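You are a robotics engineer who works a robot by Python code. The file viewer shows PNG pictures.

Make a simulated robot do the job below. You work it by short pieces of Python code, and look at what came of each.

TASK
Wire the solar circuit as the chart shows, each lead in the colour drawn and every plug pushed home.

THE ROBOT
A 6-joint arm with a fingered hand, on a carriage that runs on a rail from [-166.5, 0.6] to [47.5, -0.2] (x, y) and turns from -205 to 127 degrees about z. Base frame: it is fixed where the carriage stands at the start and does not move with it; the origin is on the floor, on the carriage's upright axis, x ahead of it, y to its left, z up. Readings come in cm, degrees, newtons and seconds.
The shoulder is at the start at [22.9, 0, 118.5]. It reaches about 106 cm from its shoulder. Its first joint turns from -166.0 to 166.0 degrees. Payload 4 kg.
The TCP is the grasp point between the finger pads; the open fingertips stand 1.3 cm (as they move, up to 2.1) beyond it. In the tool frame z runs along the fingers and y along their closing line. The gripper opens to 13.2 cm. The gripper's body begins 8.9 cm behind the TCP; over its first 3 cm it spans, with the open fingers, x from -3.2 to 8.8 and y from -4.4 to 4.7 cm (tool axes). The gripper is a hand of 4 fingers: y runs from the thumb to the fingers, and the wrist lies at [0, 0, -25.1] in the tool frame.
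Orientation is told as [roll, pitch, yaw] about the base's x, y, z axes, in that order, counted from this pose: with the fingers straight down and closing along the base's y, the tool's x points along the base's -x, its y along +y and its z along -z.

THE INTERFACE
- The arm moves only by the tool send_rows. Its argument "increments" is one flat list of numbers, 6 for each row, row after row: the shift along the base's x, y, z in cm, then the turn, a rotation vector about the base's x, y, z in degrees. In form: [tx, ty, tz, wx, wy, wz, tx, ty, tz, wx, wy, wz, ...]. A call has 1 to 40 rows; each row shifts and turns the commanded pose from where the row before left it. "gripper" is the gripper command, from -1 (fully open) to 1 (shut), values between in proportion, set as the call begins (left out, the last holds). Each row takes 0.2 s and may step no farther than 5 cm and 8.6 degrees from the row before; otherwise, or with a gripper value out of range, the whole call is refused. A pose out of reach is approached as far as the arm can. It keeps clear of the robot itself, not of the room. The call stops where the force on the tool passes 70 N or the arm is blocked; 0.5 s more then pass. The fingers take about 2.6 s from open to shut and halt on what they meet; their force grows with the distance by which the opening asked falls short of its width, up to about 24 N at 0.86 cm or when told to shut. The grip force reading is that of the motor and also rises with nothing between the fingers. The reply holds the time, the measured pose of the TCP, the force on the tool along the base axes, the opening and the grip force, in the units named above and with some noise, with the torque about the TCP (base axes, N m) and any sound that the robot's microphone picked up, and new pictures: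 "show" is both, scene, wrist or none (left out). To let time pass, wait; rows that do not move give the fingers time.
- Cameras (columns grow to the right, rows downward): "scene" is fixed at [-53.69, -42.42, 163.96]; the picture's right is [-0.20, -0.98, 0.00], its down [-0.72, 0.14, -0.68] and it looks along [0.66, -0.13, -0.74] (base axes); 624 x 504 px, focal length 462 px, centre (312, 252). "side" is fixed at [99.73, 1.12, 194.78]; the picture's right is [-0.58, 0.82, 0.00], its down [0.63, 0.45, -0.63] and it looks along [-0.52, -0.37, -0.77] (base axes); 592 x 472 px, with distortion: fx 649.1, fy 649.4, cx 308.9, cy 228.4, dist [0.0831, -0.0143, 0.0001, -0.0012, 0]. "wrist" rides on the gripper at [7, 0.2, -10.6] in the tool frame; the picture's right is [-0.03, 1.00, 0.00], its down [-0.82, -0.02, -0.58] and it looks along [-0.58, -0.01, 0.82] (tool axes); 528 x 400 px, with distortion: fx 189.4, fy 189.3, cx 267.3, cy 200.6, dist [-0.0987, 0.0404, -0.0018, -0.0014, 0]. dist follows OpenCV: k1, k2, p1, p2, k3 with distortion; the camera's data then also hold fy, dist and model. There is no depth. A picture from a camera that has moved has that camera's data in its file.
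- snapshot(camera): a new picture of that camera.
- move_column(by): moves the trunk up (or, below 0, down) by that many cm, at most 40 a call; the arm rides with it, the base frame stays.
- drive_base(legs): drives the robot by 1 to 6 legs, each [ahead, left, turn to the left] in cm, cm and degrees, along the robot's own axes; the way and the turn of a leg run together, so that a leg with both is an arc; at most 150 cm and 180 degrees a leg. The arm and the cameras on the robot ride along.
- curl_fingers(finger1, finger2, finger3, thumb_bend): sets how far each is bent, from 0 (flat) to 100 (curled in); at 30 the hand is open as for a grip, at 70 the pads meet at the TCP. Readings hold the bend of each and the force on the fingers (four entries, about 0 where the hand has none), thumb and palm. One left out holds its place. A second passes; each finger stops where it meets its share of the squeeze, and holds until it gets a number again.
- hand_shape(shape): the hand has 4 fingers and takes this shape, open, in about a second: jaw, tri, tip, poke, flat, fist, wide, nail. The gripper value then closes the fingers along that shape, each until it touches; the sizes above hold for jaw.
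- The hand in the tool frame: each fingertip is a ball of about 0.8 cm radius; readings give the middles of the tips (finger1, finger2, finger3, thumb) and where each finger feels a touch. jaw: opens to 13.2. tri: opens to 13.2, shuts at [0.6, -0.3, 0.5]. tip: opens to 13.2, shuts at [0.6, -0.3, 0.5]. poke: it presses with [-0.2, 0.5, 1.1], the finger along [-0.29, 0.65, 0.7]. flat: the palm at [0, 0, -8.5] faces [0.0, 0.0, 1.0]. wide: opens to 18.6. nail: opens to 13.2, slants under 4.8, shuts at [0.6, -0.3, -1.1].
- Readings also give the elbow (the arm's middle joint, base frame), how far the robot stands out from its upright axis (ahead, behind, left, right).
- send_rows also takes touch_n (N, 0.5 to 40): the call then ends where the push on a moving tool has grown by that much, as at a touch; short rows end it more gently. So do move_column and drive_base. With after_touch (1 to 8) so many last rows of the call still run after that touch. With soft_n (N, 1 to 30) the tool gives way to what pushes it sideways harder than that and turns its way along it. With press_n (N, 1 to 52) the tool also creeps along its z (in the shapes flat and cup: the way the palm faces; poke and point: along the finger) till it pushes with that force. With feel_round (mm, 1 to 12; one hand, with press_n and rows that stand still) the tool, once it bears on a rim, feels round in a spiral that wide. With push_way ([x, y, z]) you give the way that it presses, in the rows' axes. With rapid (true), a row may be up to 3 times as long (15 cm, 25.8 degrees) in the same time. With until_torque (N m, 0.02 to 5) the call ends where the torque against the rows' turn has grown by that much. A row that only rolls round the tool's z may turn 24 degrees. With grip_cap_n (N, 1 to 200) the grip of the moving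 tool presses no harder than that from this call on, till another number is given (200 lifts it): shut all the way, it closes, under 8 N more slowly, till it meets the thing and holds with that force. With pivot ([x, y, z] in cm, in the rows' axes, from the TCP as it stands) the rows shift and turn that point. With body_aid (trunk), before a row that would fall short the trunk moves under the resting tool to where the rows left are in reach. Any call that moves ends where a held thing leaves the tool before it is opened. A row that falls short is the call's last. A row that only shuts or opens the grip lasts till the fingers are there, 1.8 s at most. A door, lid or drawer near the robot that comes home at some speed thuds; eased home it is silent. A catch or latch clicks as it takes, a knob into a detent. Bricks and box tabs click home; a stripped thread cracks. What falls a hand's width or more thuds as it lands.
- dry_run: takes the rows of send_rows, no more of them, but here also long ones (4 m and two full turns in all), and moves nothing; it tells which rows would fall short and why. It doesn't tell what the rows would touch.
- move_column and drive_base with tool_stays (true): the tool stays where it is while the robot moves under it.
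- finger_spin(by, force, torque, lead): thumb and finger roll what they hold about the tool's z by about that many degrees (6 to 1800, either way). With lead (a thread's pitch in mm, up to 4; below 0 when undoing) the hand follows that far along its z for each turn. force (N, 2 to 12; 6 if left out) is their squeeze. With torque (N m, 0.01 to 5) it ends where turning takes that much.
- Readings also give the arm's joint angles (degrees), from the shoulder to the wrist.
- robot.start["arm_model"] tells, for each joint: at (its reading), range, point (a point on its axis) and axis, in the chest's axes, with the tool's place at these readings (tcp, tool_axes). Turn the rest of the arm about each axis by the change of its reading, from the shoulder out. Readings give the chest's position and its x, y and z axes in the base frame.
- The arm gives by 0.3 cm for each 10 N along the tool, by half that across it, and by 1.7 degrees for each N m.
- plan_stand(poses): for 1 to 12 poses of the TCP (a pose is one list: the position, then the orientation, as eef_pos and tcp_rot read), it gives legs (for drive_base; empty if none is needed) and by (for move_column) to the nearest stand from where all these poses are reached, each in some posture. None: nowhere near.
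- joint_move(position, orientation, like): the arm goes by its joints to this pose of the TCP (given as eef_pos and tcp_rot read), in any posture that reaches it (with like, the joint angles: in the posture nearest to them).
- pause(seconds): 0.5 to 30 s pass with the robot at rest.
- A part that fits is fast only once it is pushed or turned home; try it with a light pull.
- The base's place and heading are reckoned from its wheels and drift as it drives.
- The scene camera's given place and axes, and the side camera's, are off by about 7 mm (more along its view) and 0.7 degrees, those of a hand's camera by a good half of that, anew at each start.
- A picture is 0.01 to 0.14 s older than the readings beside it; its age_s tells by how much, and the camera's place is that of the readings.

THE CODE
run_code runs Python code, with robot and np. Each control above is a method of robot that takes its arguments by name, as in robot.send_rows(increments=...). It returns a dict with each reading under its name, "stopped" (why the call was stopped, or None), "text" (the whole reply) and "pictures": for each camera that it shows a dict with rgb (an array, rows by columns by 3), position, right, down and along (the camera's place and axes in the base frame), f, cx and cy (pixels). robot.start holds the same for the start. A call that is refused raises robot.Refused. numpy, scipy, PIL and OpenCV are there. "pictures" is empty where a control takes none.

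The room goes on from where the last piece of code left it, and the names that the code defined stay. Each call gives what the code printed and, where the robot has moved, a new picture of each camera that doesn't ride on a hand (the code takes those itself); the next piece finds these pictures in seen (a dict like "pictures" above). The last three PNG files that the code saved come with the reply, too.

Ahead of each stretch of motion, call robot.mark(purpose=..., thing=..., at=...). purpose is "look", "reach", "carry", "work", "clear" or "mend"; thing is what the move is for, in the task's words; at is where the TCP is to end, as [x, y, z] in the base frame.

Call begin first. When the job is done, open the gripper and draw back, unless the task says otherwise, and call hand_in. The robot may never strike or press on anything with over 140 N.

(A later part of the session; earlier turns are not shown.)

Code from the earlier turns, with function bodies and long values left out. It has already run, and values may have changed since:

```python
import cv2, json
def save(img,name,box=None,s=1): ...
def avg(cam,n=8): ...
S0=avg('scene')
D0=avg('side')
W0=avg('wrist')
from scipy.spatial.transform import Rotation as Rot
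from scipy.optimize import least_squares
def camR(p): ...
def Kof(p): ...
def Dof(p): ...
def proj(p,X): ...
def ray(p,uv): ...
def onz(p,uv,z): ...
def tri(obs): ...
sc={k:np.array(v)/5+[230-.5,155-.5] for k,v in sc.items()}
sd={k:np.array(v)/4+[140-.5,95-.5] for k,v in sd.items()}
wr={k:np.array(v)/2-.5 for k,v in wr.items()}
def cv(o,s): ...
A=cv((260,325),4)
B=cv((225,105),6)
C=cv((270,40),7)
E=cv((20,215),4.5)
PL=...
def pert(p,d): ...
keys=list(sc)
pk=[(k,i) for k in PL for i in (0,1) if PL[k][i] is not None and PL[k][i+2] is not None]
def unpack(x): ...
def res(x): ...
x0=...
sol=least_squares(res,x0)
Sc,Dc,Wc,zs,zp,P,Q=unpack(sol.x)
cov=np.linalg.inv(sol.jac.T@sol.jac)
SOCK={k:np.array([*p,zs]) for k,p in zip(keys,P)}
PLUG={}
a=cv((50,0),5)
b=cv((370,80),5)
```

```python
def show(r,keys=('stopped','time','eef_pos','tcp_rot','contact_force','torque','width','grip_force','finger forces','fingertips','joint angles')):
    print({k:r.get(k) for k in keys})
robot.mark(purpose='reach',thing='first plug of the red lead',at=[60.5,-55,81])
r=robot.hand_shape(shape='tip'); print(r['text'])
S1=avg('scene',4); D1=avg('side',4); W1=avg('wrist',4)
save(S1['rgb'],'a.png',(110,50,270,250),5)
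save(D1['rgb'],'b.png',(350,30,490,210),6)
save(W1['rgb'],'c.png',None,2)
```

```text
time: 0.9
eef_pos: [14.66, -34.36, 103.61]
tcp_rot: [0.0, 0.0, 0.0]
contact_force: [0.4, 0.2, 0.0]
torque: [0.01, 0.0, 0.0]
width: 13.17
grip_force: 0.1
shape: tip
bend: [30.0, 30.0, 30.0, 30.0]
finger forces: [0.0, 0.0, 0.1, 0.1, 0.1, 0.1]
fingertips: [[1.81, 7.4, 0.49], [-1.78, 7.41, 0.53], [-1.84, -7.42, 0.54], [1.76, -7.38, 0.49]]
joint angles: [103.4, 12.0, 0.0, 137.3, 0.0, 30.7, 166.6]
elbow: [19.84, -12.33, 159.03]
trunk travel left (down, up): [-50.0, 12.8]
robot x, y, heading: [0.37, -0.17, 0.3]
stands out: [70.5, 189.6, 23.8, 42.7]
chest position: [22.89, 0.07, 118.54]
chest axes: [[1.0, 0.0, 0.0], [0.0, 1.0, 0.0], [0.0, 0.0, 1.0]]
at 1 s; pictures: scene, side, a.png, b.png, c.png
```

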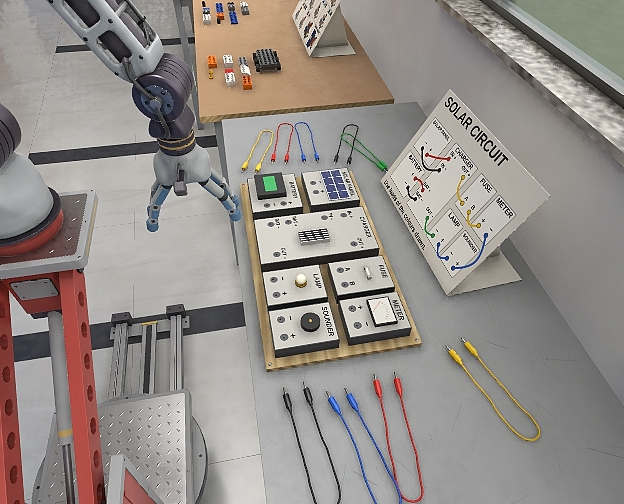

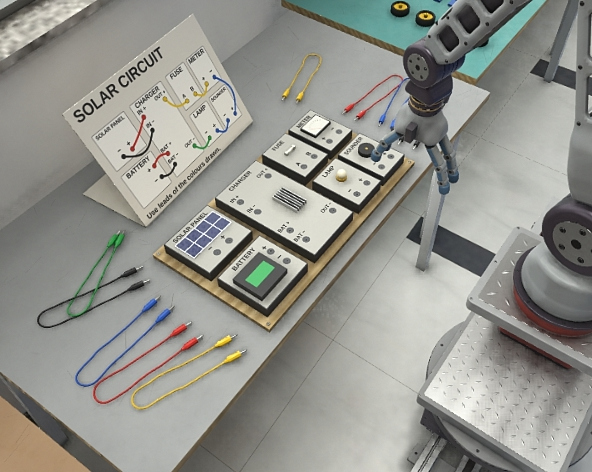

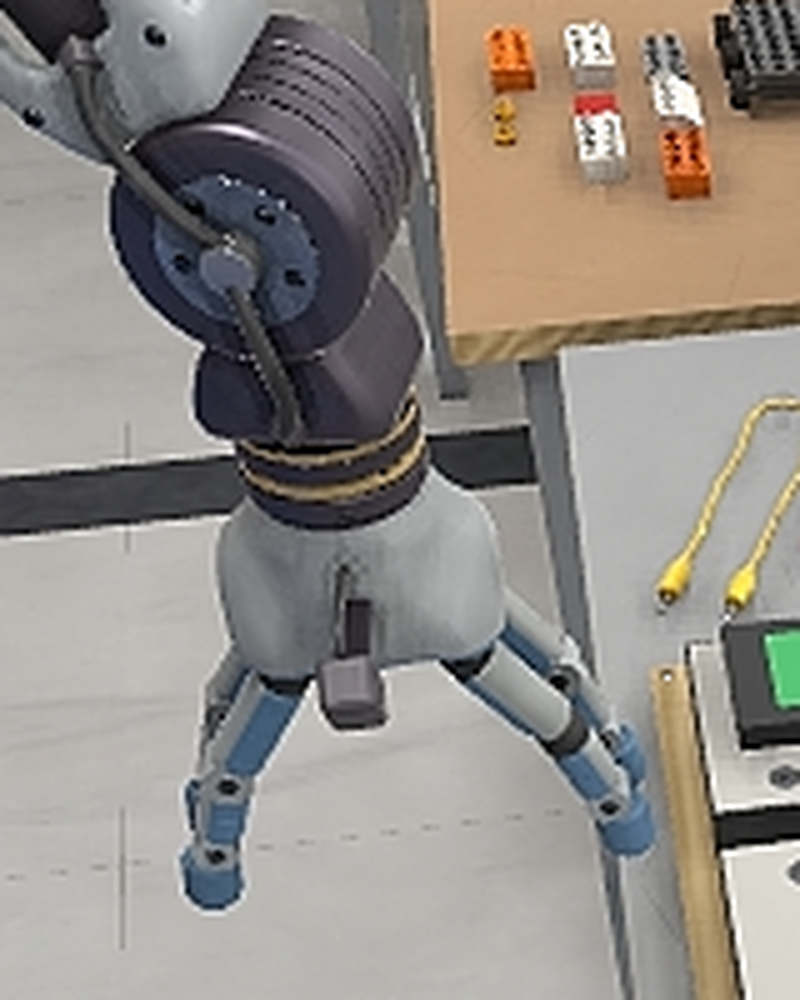

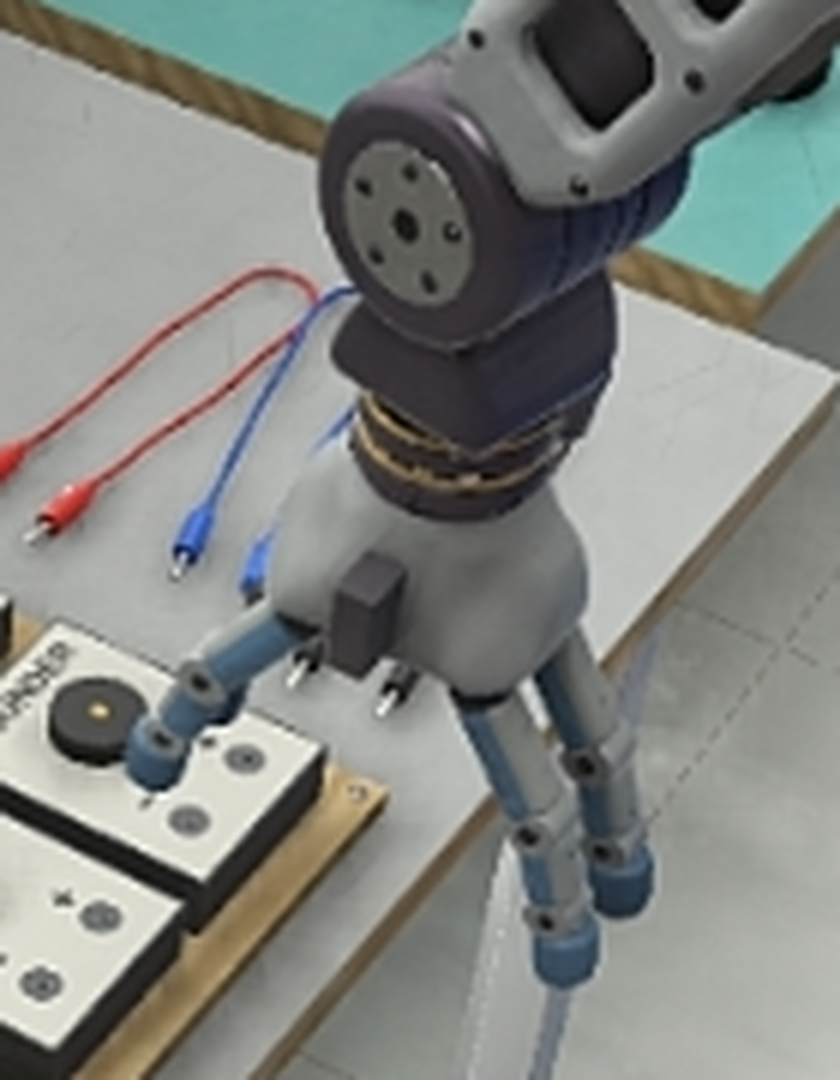

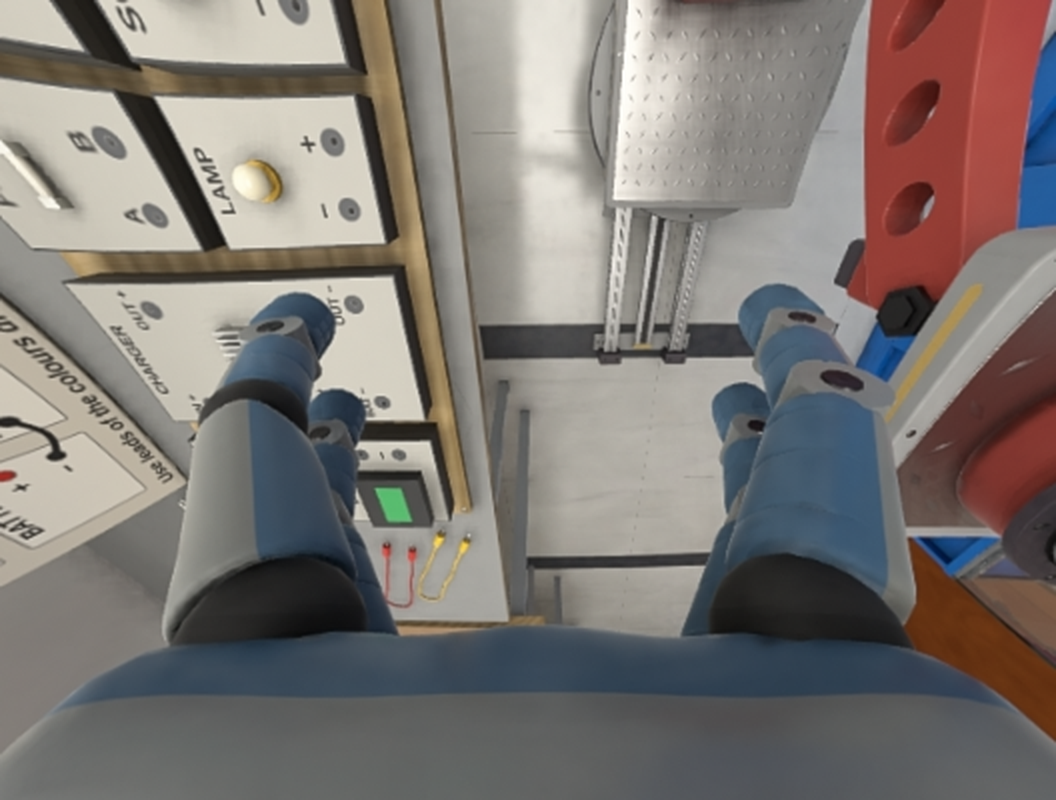

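```python
print('plate +x-y',tri([(Sc,(89,193)),(Dc,(461,292))]))
print('plate -x-y',tri([(Sc,(85,253)),(Dc,(515,227))]))
print('low plate',tri([(Sc,(186,391)),(Dc,(419,401))]))
zt=79.9
print('table corner +x', onz(Sc,(222,121),zt), onz(Sc,(417,102),zt), 'edge',onz(Sc,(266,500),zt),onz(Dc,(186,470),zt),'corner -x',onz(Dc,(490,92),zt),onz(Dc,(283,3),zt), 'back',onz(Sc,(623,410),zt))
c=cv((230,155),5)
print('board',[onz(Sc,c(*u),zt+1.2)[0] for u in [(52,143),(608,78),(960,935),(184,1070)]])
d=cv((140,95),4)
print('lamp',tri([(Sc,c(355,618)),(Dc,d(806,315))]),'heat sink',tri([(Sc,c(343,380)),(Dc,d(630,461))]),'sounder',tri([(Sc,c(402,827)),(Dc,d(905,213))]),'battery',tri([(Sc,c(200,143)),(Dc,d(480,715))]),'meter',tri([(Sc,c(683,718)),(Dc,d(706,165))]))
AM=robot.start['arm_model']
JI=[0,1,3,4,5,6]
def fk(q):
    R=np.eye(3); t=np.zeros(3); pts=[]
    for i,qi in zip(JI,q):
        a=np.array(AM['axis'][i]);a=a/np.linalg.norm(a);p=np.array(AM['point'][i])
        pts.append(R@p+t)
        Ri=Rot.from_rotvec(a*np.radians(qi-AM['at'][i])).as_matrix()
        t=R@(p-Ri@p)+t; R=R@Ri
    return R@np.array(AM['tcp'])+t, R@np.array(AM['tool_axes']).T, pts
R0=np.diag([-1.,1,-1])
def rpy2R(rpy): return Rot.from_euler('xyz',rpy,degrees=True).as_matrix()@R0
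def R2rpy(R): return Rot.from_matrix(R@R0.T).as_euler('xyz',degrees=True)
def Rpick(yaw,al,s=1):
    u=np.array([np.cos(np.radians(yaw)),np.sin(np.radians(yaw)),0]); Z=np.array([0,0,1.]); a=np.radians(al)
    z=np.cos(a)*u-np.sin(a)*Z; x=s*(np.sin(a)*u+np.cos(a)*Z); return np.c_[x,np.cross(z,x),z]
def Rins(hy,al,s=1):
    h=np.array([np.cos(np.radians(hy)),np.sin(np.radians(hy)),0]); Z=np.array([0,0,1.]); a=np.radians(al)
    z=-np.cos(a)*Z-np.sin(a)*h; x=s*(-np.sin(a)*Z+np.cos(a)*h); return np.c_[x,np.cross(z,x),z]
p,R,pts=fk([AM['at'][i] for i in JI]); print(p,R,np.array(pts))
print(np.linalg.norm(pts[2]-pts[1]),np.linalg.norm(pts[4]-pts[2]))
for s in (1,-1):
    poses=[[*(PLUG[k][0]*.4+PLUG[k][1]*.6),*R2rpy(Rpick(np.degrees(np.arctan2(*(PLUG[k][0]-PLUG[k][1])[1::-1])),45,s))] for k in ['pR1','pK2','pG1']]
    poses+=[[*(SOCK[k]+[0,0,2]),*R2rpy(Rins(90,45,s))] for k in ['S-','B-','IN+']]
    print(robot.plan_stand(poses=[list(map(float,p)) for p in poses])['text'])
```

```text
plate +x-y (array([ 31.43, -12.86,  98.21]), [1.2071319116793575, 1.207131911679359])
plate -x-y (array([ 12.81, -12.7 ,  98.35]), [0.3574358125352104, 0.3574358125352057])
low plate (array([ 19.43, -18.49,  25.35]), [0.22043684959829415, 0.2204368495982876])
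table corner +x [[ 84.81 -41.61  79.9 ]] [[  84.35 -109.64   79.9 ]] edge [[-31.43 -40.43  79.9 ]] [[ 79.69 -39.35  79.9 ]] corner -x [[-44.52 -40.26  79.9 ]] [[ -47.12 -112.5    79.9 ]] back [[ -29.5  -108.31   79.9 ]]
board [array([ 49.83, -44.23,  81.1 ]), array([ 49.64, -76.37,  81.1 ]), array([ -8.62, -75.88,  81.1 ]), array([ -8.43, -43.71,  81.1 ])]
lamp (array([  9.13, -53.85,  85.62]), [0.044719872693477436, 0.044719872693484125]) heat sink (array([ 23.93, -55.95,  85.3 ]), [0.15057306470393272, 0.15057306470392468]) sounder (array([ -1.71, -53.77,  85.3 ]), [0.012820161329117088, 0.012820161329121858]) battery (array([ 42.6 , -51.82,  85.66]), [0.013914283765791156, 0.013914283765807224]) meter (array([  1.46, -66.39,  85.06]), [0.17747821132640623, 0.17747821132638839])
[ -8.2  -34.42 -14.81] [[-1. -0.  0.]
 [-0.  1.  0.]
 [ 0.  0. -1.]] [[  0.     0.   -16.25]
 [  0.     0.     0.  ]
 [ -2.96 -12.42  40.63]
 [ -5.18 -21.74  32.32]
 [ -8.2  -34.42  10.33]
 [ -8.2  -34.42   3.33]]
42.58890583238786 37.8093586298419
legs: [[37.83, -0.13, 0.0], [0.0, 0.0, -30.0]]
by: -20.0
legs: [[37.83, -0.13, 0.0], [0.0, 0.0, -30.0]]
by: -20.0
at 1 s; pictures: scene, side
```

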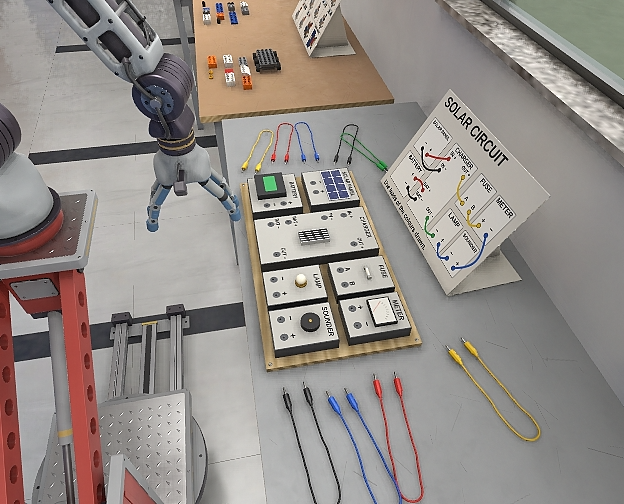

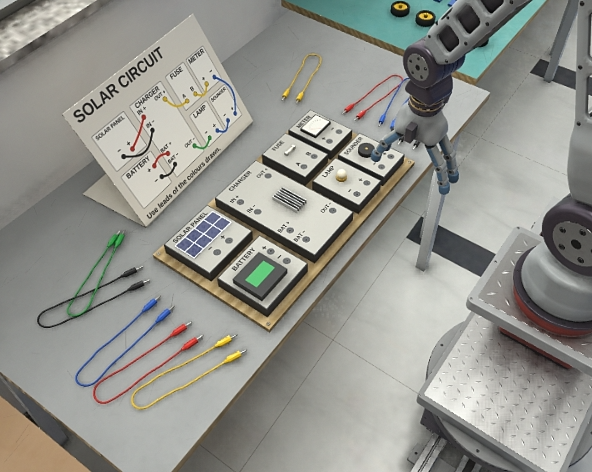

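```python
L1,L2,LT=42.589,37.809,25.14
LIM=np.array([AM['range'][i] for i in JI])
def Rz(a): return Rot.from_euler('z',a,degrees=True).as_matrix()
def Ry(a): return Rot.from_euler('y',a,degrees=True).as_matrix()
q0=np.array([AM['at'][i] for i in JI])
def ik(p,R,sh,hd):
    """both wrist branches, elbow up. sh shoulder position, hd heading"""
    Rb=Rz(hd); w=Rb.T@(np.array(p)-LT*R[:,2]-sh); Rl=Rb.T@R
    d=np.linalg.norm(w)
    if d>L1+L2-.05: return []
    q1=-np.degrees(np.arctan2(w[1],w[0])); 
    q3=np.degrees(np.arccos(np.clip((d*d-L1*L1-L2*L2)/(2*L1*L2),-1,1)))
    q2=np.degrees(np.arctan2(np.hypot(w[0],w[1]),w[2])-np.arctan2(L2*np.sin(np.radians(q3)),L1+L2*np.cos(np.radians(q3))))
    Rf=Rz(-q1)@Ry(q2+q3); M=Rf.T@Rl@OFF.T
    out=[]
    for sg in (1,-1):
        b=sg*np.arccos(np.clip(M[2,2],-1,1)); a=np.arctan2(sg*M[1,2],sg*M[0,2]); c=np.arctan2(sg*M[2,1],-sg*M[2,0])
        out.append(np.array([q1,q2,q3,*np.degrees([a,b,c])]))
    return out
_,Rs,_=fk(q0); OFF=(Rz(-q0[0])@Ry(q0[1]+q0[2])@Rz(q0[3])@Ry(q0[4])@Rz(q0[5])).T@Rs; print(OFF)
qt=np.array([60,30,80,40,-50,20.]); p,R,_=fk(qt); print(ik(p,R,np.zeros(3),0))
def marg(q): return float(np.min(np.minimum(q-LIM[:,0],LIM[:,1]-q)))
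def shoulder(bx,hd,z=118.55): return np.array([bx+22.52*np.cos(np.radians(hd)),-0.1+22.52*np.sin(np.radians(hd)),z])
def yawof(k): d=PLUG[k][0]-PLUG[k][1]; return np.degrees(np.arctan2(d[1],d[0]))
for bx,hd,z in [(40,-45,118.5),(40,-60,118.5),(25,-60,118.5),(-10,-70,118.5)]:
  print('base',bx,hd,z,shoulder(bx,hd,z))
  for s in (1,-1):
    for k in ['pY1','pR1','pB2','pK2','pG1','nK1','nR2','nY2']:
        qs=ik(PLUG[k][0]*.4+PLUG[k][1]*.6,Rpick(yawof(k),45,s),shoulder(bx,hd,z),hd)
        if qs: print(s,k,[np.round(q).astype(int).tolist() for q in qs])
    for k in ['S-','B-','O+','N+']:
        qs=ik(SOCK[k]+[0,0,2],Rins(90,45,s),shoulder(bx,hd,z),hd)
        if qs: print(s,k,[np.round(q).astype(int).tolist() for q in qs])
```

```text
[[-0. -1. -0.]
 [ 1. -0. -0.]
 [ 0. -0.  1.]]
[array([  60.  ,   35.4 ,   68.53, -136.31,   45.47, -165.48]), array([ 60.  ,  35.4 ,  68.53,  43.69, -45.47,  14.52])]
base 40 -45 118.5 [ 55.92 -16.02 118.5 ]
1 pY1 [[18, 66, 110, -37, 49, -94], [18, 66, 110, 143, -49, 86]]
1 pR1 [[18, 68, 97, -39, 56, -103], [18, 68, 97, 141, -56, 77]]
1 pB2 [[24, 72, 81, -46, 61, -118], [24, 72, 81, 134, -61, 62]]
1 pK2 [[32, 83, 49, -35, 81, -127], [32, 83, 49, 145, -81, 53]]
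1 pG1 [[35, 76, 68, -67, 48, -140], [35, 76, 68, 113, -48, 40]]
1 S- [[69, 57, 128, 158, 50, 87], [69, 57, 128, -22, -50, -93]]
1 B- [[96, 60, 137, 139, 57, 74], [96, 60, 137, -41, -57, -106]]
1 O+ [[92, 61, 98, 110, 34, 119], [92, 61, 98, -70, -34, -61]]
1 N+ [[122, 68, 77, 68, 48, 140], [122, 68, 77, -112, -48, -40]]
-1 pY1 [[18, 66, 110, -37, 49, 86], [18, 66, 110, 143, -49, -94]]
-1 pR1 [[18, 68, 97, -39, 56, 77], [18, 68, 97, 141, -56, -103]]
-1 pB2 [[24, 72, 81, -46, 61, 62], [24, 72, 81, 134, -61, -118]]
-1 pK2 [[32, 83, 49, -35, 81, 53], [32, 83, 49, 145, -81, -127]]
-1 pG1 [[35, 76, 68, -67, 48, 40], [35, 76, 68, 113, -48, -140]]
-1 S- [[69, 57, 128, 158, 50, -93], [69, 57, 128, -22, -50, 87]]
-1 B- [[96, 60, 137, 139, 57, -106], [96, 60, 137, -41, -57, 74]]
-1 O+ [[92, 61, 98, 110, 34, -61], [92, 61, 98, -70, -34, 119]]
-1 N+ [[122, 68, 77, 68, 48, -40], [122, 68, 77, -112, -48, 140]]
base 40 -60 118.5 [ 51.26 -19.6  118.5 ]
1 pY1 [[-5, 66, 111, -30, 48, -93], [-5, 66, 111, 150, -48, 87]]
1 pR1 [[-4, 67, 98, -33, 56, -101], [-4, 67, 98, 147, -56, 79]]
1 pB2 [[3, 71, 84, -43, 61, -114], [3, 71, 84, 137, -61, 66]]
1 pK2 [[12, 80, 56, -33, 79, -122], [12, 80, 56, 147, -79, 58]]
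1 pG1 [[15, 74, 74, -67, 49, -134], [15, 74, 74, 113, -49, 46]]
1 S- [[48, 59, 135, 165, 58, 85], [48, 59, 135, -15, -58, -95]]
1 B- [[81, 64, 145, 143, 67, 66], [81, 64, 145, -37, -67, -114]]
1 O+ [[77, 59, 108, 121, 37, 106], [77, 59, 108, -59, -37, -74]]
1 N+ [[109, 64, 88, 73, 47, 130], [109, 64, 88, -107, -47, -50]]
-1 pY1 [[-5, 66, 111, -30, 48, 87], [-5, 66, 111, 150, -48, -93]]
-1 pR1 [[-4, 67, 98, -33, 56, 79], [-4, 67, 98, 147, -56, -101]]
-1 pB2 [[3, 71, 84, -43, 61, 66], [3, 71, 84, 137, -61, -114]]
-1 pK2 [[12, 80, 56, -33, 79, 58], [12, 80, 56, 147, -79, -122]]
-1 pG1 [[15, 74, 74, -67, 49, 46], [15, 74, 74, 113, -49, -134]]
-1 S- [[48, 59, 135, 165, 58, -95], [48, 59, 135, -15, -58, 85]]
-1 B- [[81, 64, 145, 143, 67, -114], [81, 64, 145, -37, -67, 66]]
-1 O+ [[77, 59, 108, 121, 37, -74], [77, 59, 108, -59, -37, 106]]
-1 N+ [[109, 64, 88, 73, 47, -50], [109, 64, 88, -107, -47, 130]]
base 25 -60 118.5 [ 36.26 -19.6  118.5 ]
1 pY1 [[-19, 68, 93, -14, 62, -96], [-19, 68, 93, 166, -62, 84]]
1 pR1 [[-16, 72, 80, -21, 71, -104], [-16, 72, 80, 159, -71, 76]]
1 pB2 [[-9, 77, 66, -31, 75, -117], [-9, 77, 66, 149, -75, 63]]
1 pK2 [[1, 89, 35, -25, 94, -120], [1, 89, 35, 155, -94, 60]]
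1 pG1 [[2, 79, 60, -54, 60, -139], [2, 79, 60, 126, -60, 41]]
1 nK1 [[97, 92, 27, 12, 104, -75], [97, 92, 27, -168, -104, 105]]
1 S- [[16, 59, 136, -169, 59, 94], [16, 59, 136, 11, -59, -86]]
1 B- [[32, 77, 153, 179, 95, 89], [32, 77, 153, -1, -95, -91]]
1 O+ [[60, 57, 123, 150, 45, 90], [60, 57, 123, -30, -45, -90]]
1 N+ [[105, 58, 114, 96, 43, 102], [105, 58, 114, -84, -43, -78]]
-1 pY1 [[-19, 68, 93, -14, 62, 84], [-19, 68, 93, 166, -62, -96]]
-1 pR1 [[-16, 72, 80, -21, 71, 76], [-16, 72, 80, 159, -71, -104]]
-1 pB2 [[-9, 77, 66, -31, 75, 63], [-9, 77, 66, 149, -75, -117]]
-1 pK2 [[1, 89, 35, -25, 94, 60], [1, 89, 35, 155, -94, -120]]
-1 pG1 [[2, 79, 60, -54, 60, 41], [2, 79, 60, 126, -60, -139]]
-1 nK1 [[97, 92, 27, 12, 104, 105], [97, 92, 27, -168, -104, -75]]
-1 S- [[16, 59, 136, -169, 59, -86], [16, 59, 136, 11, -59, 94]]
-1 B- [[32, 77, 153, 179, 95, -91], [32, 77, 153, -1, -95, 89]]
-1 O+ [[60, 57, 123, 150, 45, -90], [60, 57, 123, -30, -45, 90]]
-1 N+ [[105, 58, 114, 96, 43, -78], [105, 58, 114, -84, -43, 102]]
base -10 -70 118.5 [ -2.3  -21.26 118.5 ]
1 nK1 [[69, 66, 110, 33, 48, -87], [69, 66, 110, -147, -48, 93]]
1 nR2 [[56, 70, 86, 45, 60, -66], [56, 70, 86, -135, -60, 114]]
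1 nY2 [[41, 89, 35, 35, 87, -48], [41, 89, 35, -145, -87, 132]]
1 S- [[-41, 61, 98, -95, 39, 59], [-41, 61, 98, 85, -39, -121]]
1 B- [[-54, 57, 117, -100, 44, 82], [-54, 57, 117, 80, -44, -98]]
1 O+ [[-15, 57, 123, -145, 45, 90], [-15, 57, 123, 35, -45, -90]]
1 N+ [[30, 86, 156, 173, 106, 81], [30, 86, 156, -7, -106, -99]]
-1 nK1 [[69, 66, 110, 33, 48, 93], [69, 66, 110, -147, -48, -87]]
-1 nR2 [[56, 70, 86, 45, 60, 114], [56, 70, 86, -135, -60, -66]]
-1 nY2 [[41, 89, 35, 35, 87, 132], [41, 89, 35, -145, -87, -48]]
-1 S- [[-41, 61, 98, -95, 39, -121], [-41, 61, 98, 85, -39, 59]]
-1 B- [[-54, 57, 117, -100, 44, -98], [-54, 57, 117, 80, -44, 82]]
-1 O+ [[-15, 57, 123, -145, 45, -90], [-15, 57, 123, 35, -45, 90]]
-1 N+ [[30, 86, 156, 173, 106, -99], [30, 86, 156, -7, -106, 81]]
at 1 s; pictures: none, as the robot has not moved
```

```python
D1_,D2_=np.degrees(np.arctan2(np.hypot(2.96,12.42),40.63))-q0[1], (q0[1]+q0[2])-np.degrees(np.arctan2(np.hypot(5.24,22.0),-30.3))
def ik(p,R,sh,hd):
    Rb=Rz(hd); w=Rb.T@(np.array(p)-LT*R[:,2]-sh); Rl=Rb.T@R
    d=np.linalg.norm(w)
    if d>L1+L2-.05: return []
    q1=-np.degrees(np.arctan2(w[1],w[0])); 
    e=np.arccos(np.clip((d*d-L1*L1-L2*L2)/(2*L1*L2),-1,1))
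    q2=np.degrees(np.arctan2(np.hypot(w[0],w[1]),w[2])-np.arctan2(L2*np.sin(e),L1+L2*np.cos(e)))-D1_
    q3=np.degrees(e)+D1_+D2_
    Rf=Rz(-q1)@Ry(q2+q3); M=Rf.T@Rl@OFF.T
    out=[]
    for sg in (1,-1):
        b=sg*np.arccos(np.clip(M[2,2],-1,1)); a=np.arctan2(sg*M[1,2],sg*M[0,2]); c=np.arctan2(sg*M[2,1],-sg*M[2,0])
        out.append(np.array([q1,q2,q3,*np.degrees([a,b,c])]))
    return out
p,R,_=fk(qt); print(ik(p,R,np.zeros(3),0))
LAST=r; CMD=[np.array(r['eef_pos']),rpy2R(r['tcp_rot'])]
def rows_from(poses,start=None):
    p,R=start or CMD; out=[]
    for p2,R2 in poses:
        out+=list(map(float,p2-p))+list(map(float,Rot.from_matrix(R2@R.T).as_rotvec(degrees=True))); p,R=p2,R2
    return out
def line(p2,R2,n,start=None,ease=True):
    p,R=start or CMD; rv=Rot.from_matrix(R2@R.T).as_rotvec(); ts=np.arange(1,n+1)/n
    if ease: ts=ts*.4+.6*(.5-.5*np.cos(np.pi*ts))
    return [(p+(np.array(p2)-p)*t,Rot.from_rotvec(rv*t).as_matrix()@R) for t in ts]
def gval(w): return float(1-2*w/13.2)
def send(poses,**kw):
    global LAST,CMD
    r=robot.send_rows(increments=rows_from(poses),**kw); LAST=r
    if r['stopped'] or any(k in kw for k in('press_n','soft_n','feel_round')): CMD=[np.array(r['eef_pos']),rpy2R(r['tcp_rot'])]
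    else: CMD=[np.array(poses[-1][0]),poses[-1][1]]
    return r
robot.mark(purpose='reach',thing='first plug of the red lead',at=[24,-50,103])
r=send(line([24,-50,103],R0,11),gripper=gval(2.4)); print(r['text'])
S1=avg('scene',4); D1=avg('side',4); W1=avg('wrist',4); r1=r
u=proj(Sc,r['eef_pos'])[0]; save(S1['rgb'],'a.png',(int(u[0]-60),int(u[1]-90),int(u[0]+60),int(u[1]+30)),7)
u=proj(Dc,r['eef_pos'])[0]; save(D1['rgb'],'b.png',(int(u[0]-60),int(u[1]-90),int(u[0]+60),int(u[1]+30)),7)
save(W1['rgb'],'c.png',None,2)
```

```text
[array([  60.,   30.,   80., -140.,   50., -160.]), array([ 60.,  30.,  80.,  40., -50.,  20.])]
time: 2.8
eef_pos: [19.62, -43.17, 103.3]
tcp_rot: [0.1, -1.3, 0.5]
contact_force: [-0.6, -0.1, 0.7]
torque: [-0.02, 0.04, 0.03]
width: 3.93
grip_force: 0.1
shape: tip
bend: [60.0, 60.0, 60.0, 55.0]
finger forces: [0.0, 0.1, 0.1, 0.0, 0.0, 0.0]
fingertips: [[1.77, 2.47, 0.54], [-1.84, 2.42, 0.6], [-1.8, -2.4, 0.51], [1.84, -3.31, 0.63]]
joint angles: [95.0, 20.3, 0.0, 124.6, 2.2, 35.2, 172.8]
elbow: [21.22, -18.34, 157.01]
out of reach, approached as far as the arm can: row 7 (row 7: joint 6 at its end (1 is at the shoulder); short by 2.3 cm and 1.0 degrees)
joints allow a turn about the tool's z of: [0.0, -340.0]
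trunk travel left (down, up): [-50.0, 12.8]
robot x, y, heading: [0.37, -0.17, 0.3]
stands out: [70.5, 189.6, 23.8, 50.0]
chest position: [22.89, 0.07, 118.54]
chest axes: [[1.0, 0.0, 0.0], [0.0, 1.0, 0.0], [0.0, 0.0, 1.0]]
at 3 s; pictures: scene, side, a.png, b.png, c.png
```

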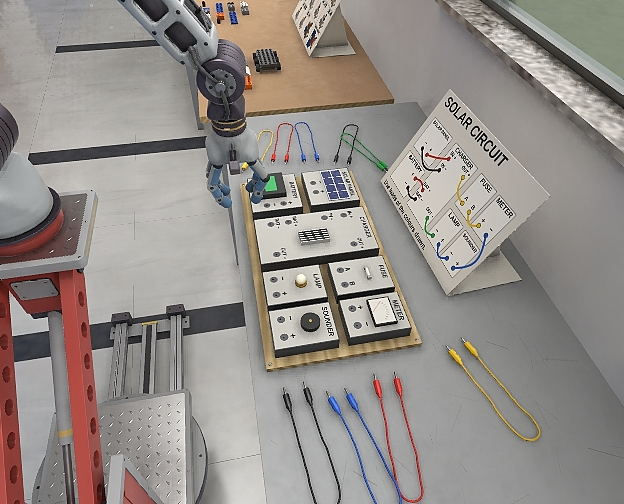

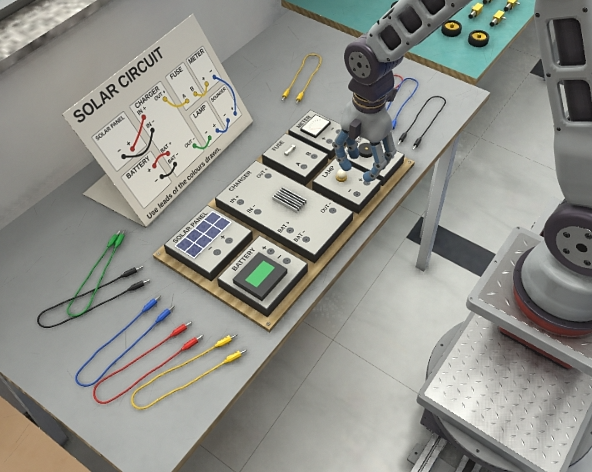

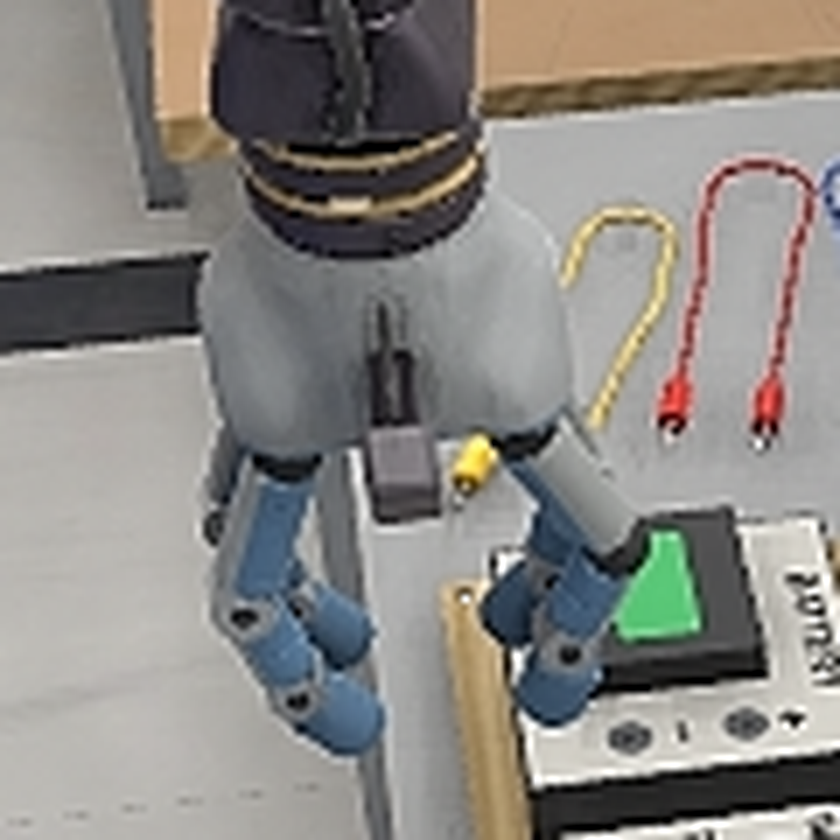

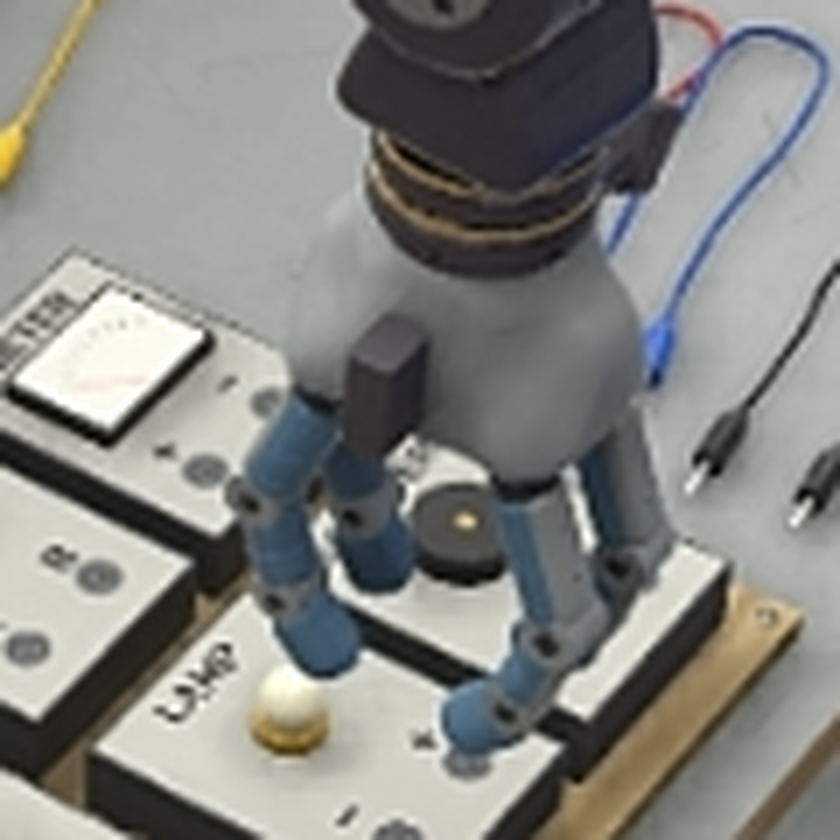

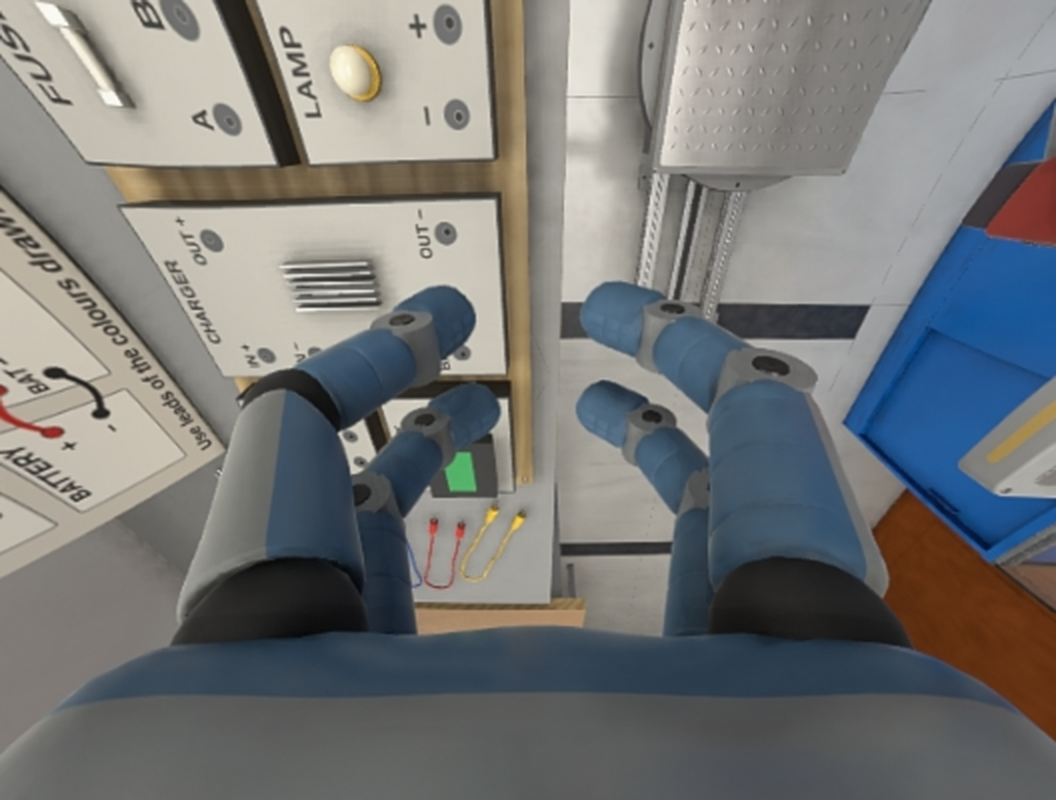

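```python
PIN=np.array([-1.8,0,0.5])
def tcp_of(pt,R): return np.array(pt)-R@PIN
def best(qs): 
    qs=[q for q in qs if q[4]>0]
    return np.round(qs[0]).astype(int).tolist() if qs else None
al=27
for bx,hd,z in [(46,-40,100.5),(46,-25,100.5),(30,-40,100.5),(-25,-40,100.5),(-30,-60,100.5)]:
    sh=shoulder(bx,hd,z); print('base',bx,hd,sh)
    for k in ['pY1','pR1','pB2','pK2','pG1','nK1','nR2','nY2']:
        R=Rpick(yawof(k),al); q=best(ik(tcp_of(PLUG[k][0]*.4+PLUG[k][1]*.6,R),R,sh,hd))
        if q: print('  ',k,q)
    for k in ['S-','IN+','B-','O+','L-','M-','N+']:
        print('  ',k,[best(ik(tcp_of(SOCK[k]+[0,0,2],Rins(hy,al)),Rins(hy,al),sh,hd)) for hy in (20,90,160)])
```

```text
base 46 -40 [ 63.25 -14.58 100.5 ]
   pY1 [29, 42, 126, -42, 72, -100]
   pR1 [28, 46, 113, -46, 77, -107]
   pB2 [32, 51, 98, -57, 78, -119]
   pK2 [40, 67, 61, -48, 97, -131]
   pG1 [43, 55, 88, -85, 59, -132]
   S- [[61, 24, 122, -53, 29, 16], [80, 21, 129, 65, 15, 179], [87, 34, 104, 32, 55, 142]]
   IN+ [[74, 33, 106, -43, 28, -8], [90, 32, 107, 43, 26, -167], [94, 49, 74, 26, 70, 145]]
   B- [[76, 15, 140, -75, 19, 25], [101, 16, 139, 70, 22, 154], [102, 29, 113, 28, 56, 129]]
   O+ [[83, 38, 96, -35, 28, -25], [98, 40, 93, 37, 34, -166], [99, 61, 50, 23, 84, 145]]
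   L- [[104, 28, 115, -35, 13, -41], [119, 35, 103, 41, 40, 170], [116, 52, 67, 19, 81, 128]]
   M- [[101, 52, 68, -15, 35, -61], [112, 62, 48, 28, 60, -164], None]
   N+ [[112, 41, 90, -9, 22, -74], [123, 51, 69, 32, 56, 179], None]
base 46 -25 [ 66.41  -9.62 100.5 ]
   pY1 [50, 44, 119, -46, 74, -104]
   pR1 [48, 48, 106, -50, 78, -112]
   pB2 [51, 55, 89, -59, 79, -125]
   pK2 [58, 75, 42, -51, 101, -141]
   pG1 [61, 60, 77, -83, 58, -140]
   S- [[78, 30, 113, -47, 31, 7], [95, 26, 119, 51, 17, -167], [101, 40, 91, 30, 60, 146]]
   IN+ [[90, 39, 94, -37, 33, -16], [105, 38, 96, 36, 30, -159], [108, 58, 56, 25, 79, 149]]
   B- [[92, 20, 131, -65, 20, 13], [113, 21, 130, 62, 23, 165], [115, 35, 102, 27, 60, 133]]
   O+ [[98, 45, 83, -29, 34, -31], [112, 46, 80, 31, 39, -159], None]
   L- [[117, 33, 105, -28, 18, -46], [130, 40, 93, 38, 42, 177], [128, 61, 49, 19, 89, 133]]
   M- [[115, 62, 48, -13, 45, -63], None, None]
   N+ [[125, 47, 78, -10, 29, -72], [135, 59, 54, 29, 61, -173], None]
base 30 -40 [ 47.25 -14.58 100.5 ]
   pY1 [12, 46, 111, -26, 83, -101]
   pR1 [13, 51, 98, -33, 89, -108]
   pB2 [19, 57, 83, -45, 90, -121]
   pK2 [28, 75, 43, -42, 111, -131]
   pG1 [29, 59, 79, -73, 69, -136]
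   S- [[40, 24, 123, -47, 38, 29], [57, 16, 137, 98, 3, 165], [71, 27, 118, 41, 44, 147]]
   IN+ [[57, 29, 114, -47, 33, 12], [75, 24, 123, 54, 14, -165], [82, 37, 97, 32, 56, 147]]
   B- [[48, 12, 145, -63, 29, 40], [77, 6, 154, 111, 13, 134], [88, 19, 133, 38, 44, 131]]
   O+ [[68, 31, 110, -46, 30, 1], [85, 29, 114, 47, 21, -168], [90, 44, 84, 28, 65, 145]]
   L- [[89, 17, 135, -75, 14, 13], [111, 21, 129, 57, 28, 159], [109, 35, 101, 23, 63, 127]]
   M- [[91, 38, 97, -31, 25, -35], [105, 41, 89, 36, 39, -172], [105, 65, 41, 22, 90, 142]]
   N+ [[103, 27, 117, -38, 12, -38], [118, 34, 104, 42, 39, 169], [116, 51, 70, 19, 80, 128]]
base -25 -40 [ -7.75 -14.58 100.5 ]
   nK1 [91, 43, 122, 39, 75, -79]
   nR2 [81, 53, 94, 55, 80, -60]
   S- [[-5, 64, 44, -22, 89, 38], [-5, 41, 90, -37, 38, -8], [9, 37, 98, 32, 25, -147]]
   IN+ [[5, 51, 71, -26, 72, 36], [8, 33, 105, -42, 27, -13], [24, 34, 105, 42, 28, -169]]
   B- [[-11, 44, 85, -21, 71, 52], [-13, 28, 116, -48, 33, 13], [5, 23, 124, 56, 13, -168]]
   O+ [[12, 42, 88, -29, 62, 35], [17, 27, 117, -49, 19, -12], [34, 30, 112, 47, 30, 176]]
   L- [[3, 22, 126, -32, 49, 52], [7, 9, 150, -88, 18, 37], [37, 11, 147, 74, 23, 143]]
   M- [[30, 26, 119, -42, 43, 33], [44, 16, 138, -107, 3, 22], [61, 24, 123, 46, 38, 150]]
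   N+ [[20, 14, 142, -46, 39, 49], [39, 2, 161, -150, 10, 71], [66, 11, 146, 55, 34, 134]]
base -30 -60 [-18.74 -19.6  100.5 ]
   nK1 [63, 39, 139, 50, 64, -88]
   nR2 [53, 46, 113, 64, 71, -69]
   nY2 [41, 67, 60, 53, 93, -44]
   S- [None, [-33, 49, 73, -32, 49, -7], [-21, 42, 88, 20, 26, -125]]
   IN+ [[-23, 59, 54, -22, 83, 39], [-23, 38, 96, -39, 36, -7], [-8, 35, 101, 36, 24, -152]]
   B- [[-39, 54, 63, -17, 84, 54], [-43, 36, 100, -40, 43, 12], [-28, 28, 115, 27, 12, -127]]
   O+ [[-18, 47, 79, -25, 70, 40], [-16, 30, 111, -47, 27, -4], [1, 30, 113, 47, 24, -172]]
   L- [[-31, 28, 116, -24, 57, 58], [-33, 14, 141, -65, 26, 33], [-6, 11, 147, 92, 15, 147]]
   M- [[-5, 27, 118, -36, 49, 42], [4, 14, 141, -89, 11, 22], [27, 19, 132, 57, 30, 152]]
   N+ [[-19, 17, 137, -34, 46, 57], [-15, 2, 160, -96, 19, 47], [24, 5, 156, 75, 25, 135]]
at 3 s; pictures: none, as the robot has not moved
```

```python
VIEWS=[('start',W0,robot.start),('v1',W1,r1)]
def sync(r):
    global LAST,CMD
    LAST=r; CMD=[np.array(r['eef_pos']),rpy2R(r['tcp_rot'])]; return r
def chest(): return np.array(LAST['chest position']), LAST['robot x, y, heading'][2]
def qnow(): return np.array(LAST['joint angles'])[JI]
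robot.mark(purpose='reach',thing='first plug of the red lead',at=[62,-59.5,82])
r=sync(robot.drive_base(legs=[[37.6,-0.2,0],[0,0,-40.3]])); print(r['text'])
r=sync(robot.hand_shape(shape='wide')); show(r)
r=sync(robot.curl_fingers(finger2=63,finger3=63)); print(r['text'])
S1=avg('scene',4); D1=avg('side',4); W2=avg('wrist',4); r2=r
u=proj(Sc,r['eef_pos'])[0]; save(S1['rgb'],'a.png',(int(u[0]-60),int(u[1]-90),int(u[0]+60),int(u[1]+30)),7)
save(W2['rgb'],'c.png',None,2)
```

```text
time: 7.3
eef_pos: [25.12, -45.87, 103.28]
tcp_rot: [0.0, -1.4, -39.5]
contact_force: [-0.1, -0.2, 0.4]
torque: [-0.03, 0.04, -0.02]
width: 2.33
grip_force: 0.0
shape: tip
bend: [63.0, 63.0, 63.0, 63.0]
finger forces: [0.0, 0.0, 0.1, 0.0, 0.0, 0.0]
fingertips: [[1.81, 1.97, 0.64], [-1.82, 2.04, 0.6], [-1.81, -2.03, 0.53], [1.86, -2.03, 0.68]]
joint angles: [95.1, 20.3, 0.0, 124.7, 2.2, 35.2, 172.7]
elbow: [42.52, -27.79, 156.73]
trunk travel left (down, up): [-50.0, 12.8]
robot x, y, heading: [37.89, -0.5, -39.8]
stands out: [33.4, 183.1, 30.9, 155.5]
chest position: [55.53, -14.87, 118.5]
chest axes: [[0.7664, -0.6424, 0.0], [0.6424, 0.7664, 0.0], [0.0, 0.0, 1.0]]
{'stopped': None, 'time': 8.2, 'eef_pos': [25.1, -45.87, 103.29], 'tcp_rot': [0.0, -1.4, -39.5], 'contact_force': [-0.4, -0.5, 0.7], 'torque': [0.02, 0.01, -0.01], 'width': 15.55, 'grip_force': 0.1, 'finger forces': [0.0, 0.0, 0.1, 0.0, 0.0, 0.0], 'fingertips': [[1.77, 10.01, -1.13], [-1.81, 9.93, -1.13], [-1.83, -10.01, -1.17], [1.75, -9.65, -1.01]], 'joint angles': [95.0, 20.3, 0.0, 124.7, 2.2, 35.2, 172.7]}
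time: 9.6
eef_pos: [25.1, -45.87, 103.28]
tcp_rot: [0.0, -1.4, -39.5]
contact_force: [0.3, 0.4, -0.5]
mean force: [-0.11, 0.17, -0.17]
torque: [-0.01, 0.0, 0.0]
width: 18.78
grip_force: 0.1
shape: fingers
bend: [2.0, 41.0, 41.0, 0.0]
finger forces: [0.0, 0.0, 0.1, 0.0, 0.0, 0.1]
fingertips: [[1.84, 10.15, -1.28], [-1.76, 5.55, 0.98], [-1.81, -5.41, 1.0], [1.82, -9.94, -1.38]]
joint angles: [95.0, 20.3, 0.0, 124.7, 2.2, 35.2, 172.7]
elbow: [42.52, -27.79, 156.73]
trunk travel left (down, up): [-50.0, 12.8]
robot x, y, heading: [37.89, -0.5, -39.8]
stands out: [33.4, 183.1, 30.9, 155.6]
chest position: [55.53, -14.87, 118.51]
chest axes: [[0.7662, -0.6426, 0.0], [0.6426, 0.7662, 0.0], [0.0, 0.0, 1.0]]
at 10 s; pictures: scene, side, a.png, c.png
```

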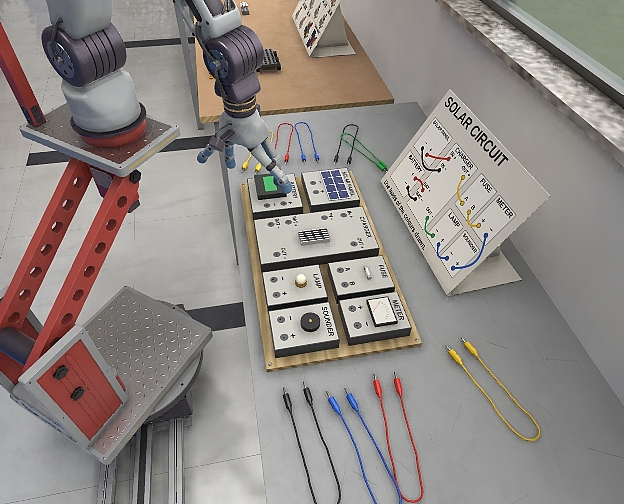

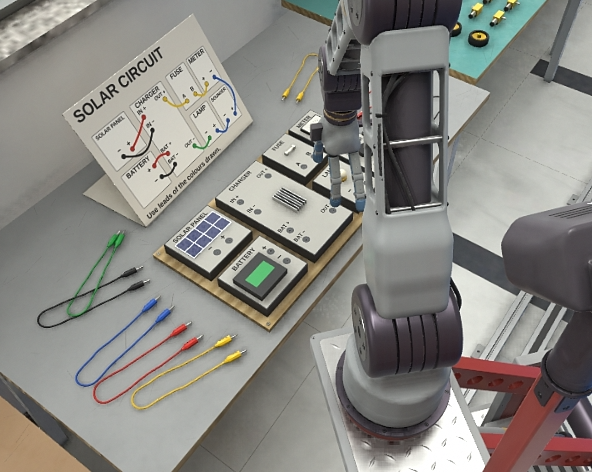

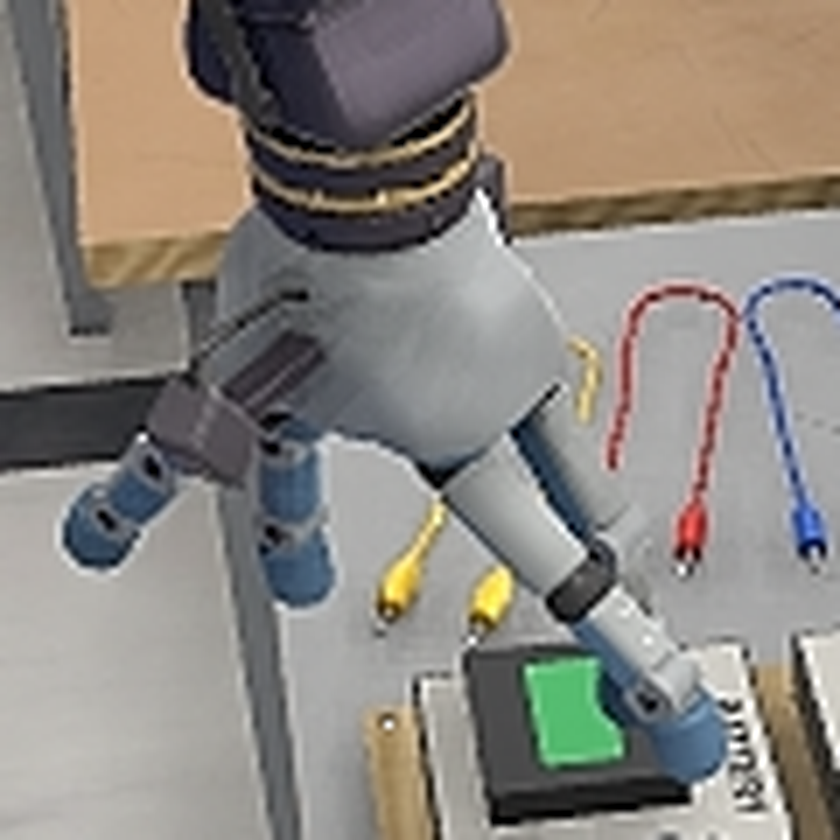

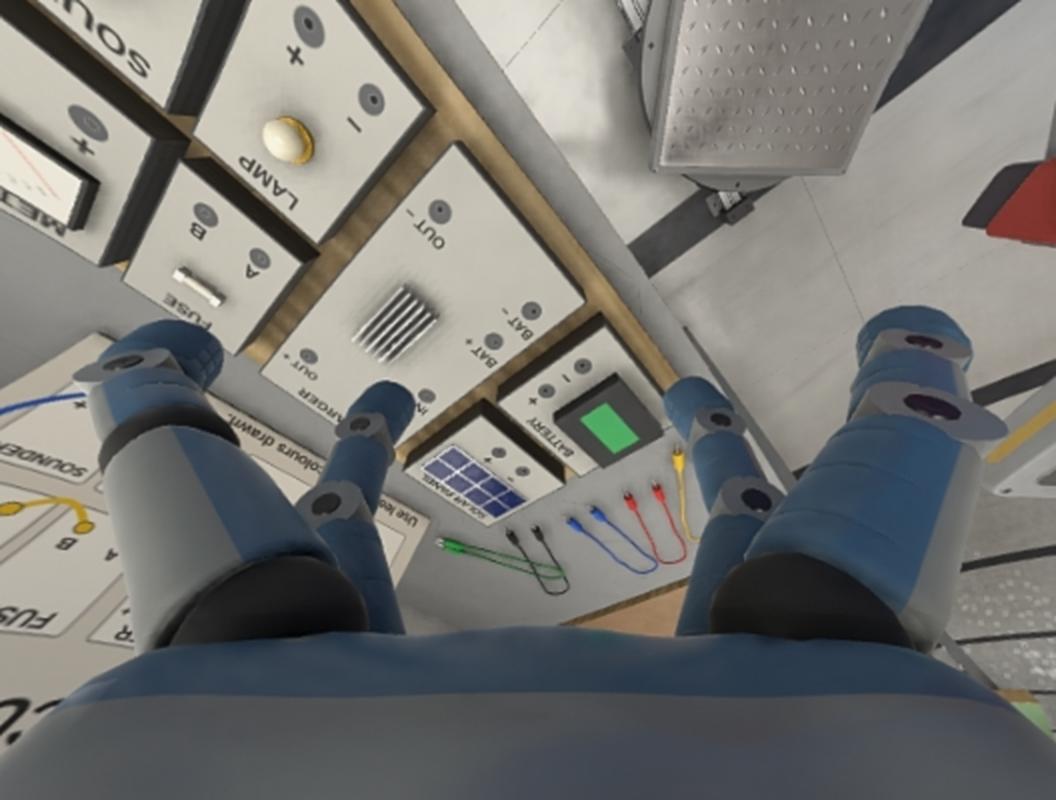

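```python
def like7(q): return [float(q[0]),float(q[1]),0.,*map(float,q[2:])]
def ikp(p,R):
    sh,hd=chest(); qs=[q for q in ik(p,R,sh,hd) if q[4]>0]; return qs[0] if qs else None
def fkw(q):
    sh,hd=chest(); p,R,pts=fk(q); Rb=Rz(hd); return sh+Rb@p,Rb@R,[sh+Rb@x for x in pts]
AL=27
k='pR2'; R=Rpick(yawof(k),AL); g=PLUG[k][0]*.38+PLUG[k][1]*.62; u=Rpick(yawof(k),0)[:,2]
p=tcp_of(g-1.0*u+[0,0,7+18],R); q=ikp(p,R); print(p,q)
print(np.array([fkw(qnow()+(q-qnow())*t)[0] for t in np.linspace(0,1,8)]))
r=sync(robot.joint_move(position=list(map(float,p)),orientation=list(map(float,R2rpy(R))),like=like7(q))); show(r)
W3=avg('wrist',4); r3=r; save(W3['rgb'],'a.png',None,2)
r=sync(robot.move_column(by=-18)); print(r['text'])
W4=avg('wrist',4); r4=r; save(W4['rgb'],'b.png',None,2)
```

```text
[ 60.82 -59.25 107.31] [  22.15   42.95  101.13  -40.12   89.62 -115.11]
[[ 25.46 -45.94 103.25]
 [ 30.79 -48.97 102.46]
 [ 35.74 -51.13 102.11]
 [ 40.29 -52.86 102.25]
 [ 44.7  -54.53 102.88]
 [ 49.33 -56.26 103.96]
 [ 54.6  -57.95 105.46]
 [ 60.81 -59.25 107.31]]
{'stopped': None, 'time': 16.2, 'eef_pos': [60.62, -59.2, 107.17], 'tcp_rot': [-0.3, 63.0, -15.9], 'contact_force': [-1.0, 0.2, -0.1], 'torque': [-0.01, 0.02, 0.02], 'width': 18.78, 'grip_force': 0.0, 'finger forces': [0.1, 0.1, 0.1, 0.0, 0.1, 0.0], 'fingertips': [[1.84, 10.15, -1.28], [-1.8, 1.86, 0.46], [-1.79, -2.02, 0.6], [1.82, -9.94, -1.38]], 'joint angles': [21.9, 43.0, 0.0, 101.2, -40.1, 89.5, -114.9]}
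time: 19.0
eef_pos: [60.77, -59.25, 89.4]
tcp_rot: [-0.3, 62.8, -16.1]
contact_force: [0.6, -0.1, 1.2]
torque: [0.0, 0.02, -0.02]
width: 18.78
grip_force: 0.1
shape: fingers
bend: [2.0, 63.0, 63.0, 0.0]
finger forces: [0.0, 0.0, 0.0, 0.1, 0.1, 0.0]
fingertips: [[1.84, 10.15, -1.28], [-1.8, 1.86, 0.46], [-1.79, -2.02, 0.6], [1.82, -9.94, -1.38]]
joint angles: [25.4, 36.8, 0.0, 115.0, -43.3, 82.5, -111.1]
elbow: [73.52, -46.11, 132.18]
trunk travel left (down, up): [-32.0, 30.8]
robot x, y, heading: [37.89, -0.5, -39.8]
stands out: [82.1, 183.1, 30.9, 155.6]
chest position: [61.51, -20.0, 100.48]
chest axes: [[0.7662, -0.6426, 0.0], [0.6426, 0.7662, 0.0], [0.0, 0.0, 1.0]]
at 19 s; pictures: scene, side, a.png, b.png
```

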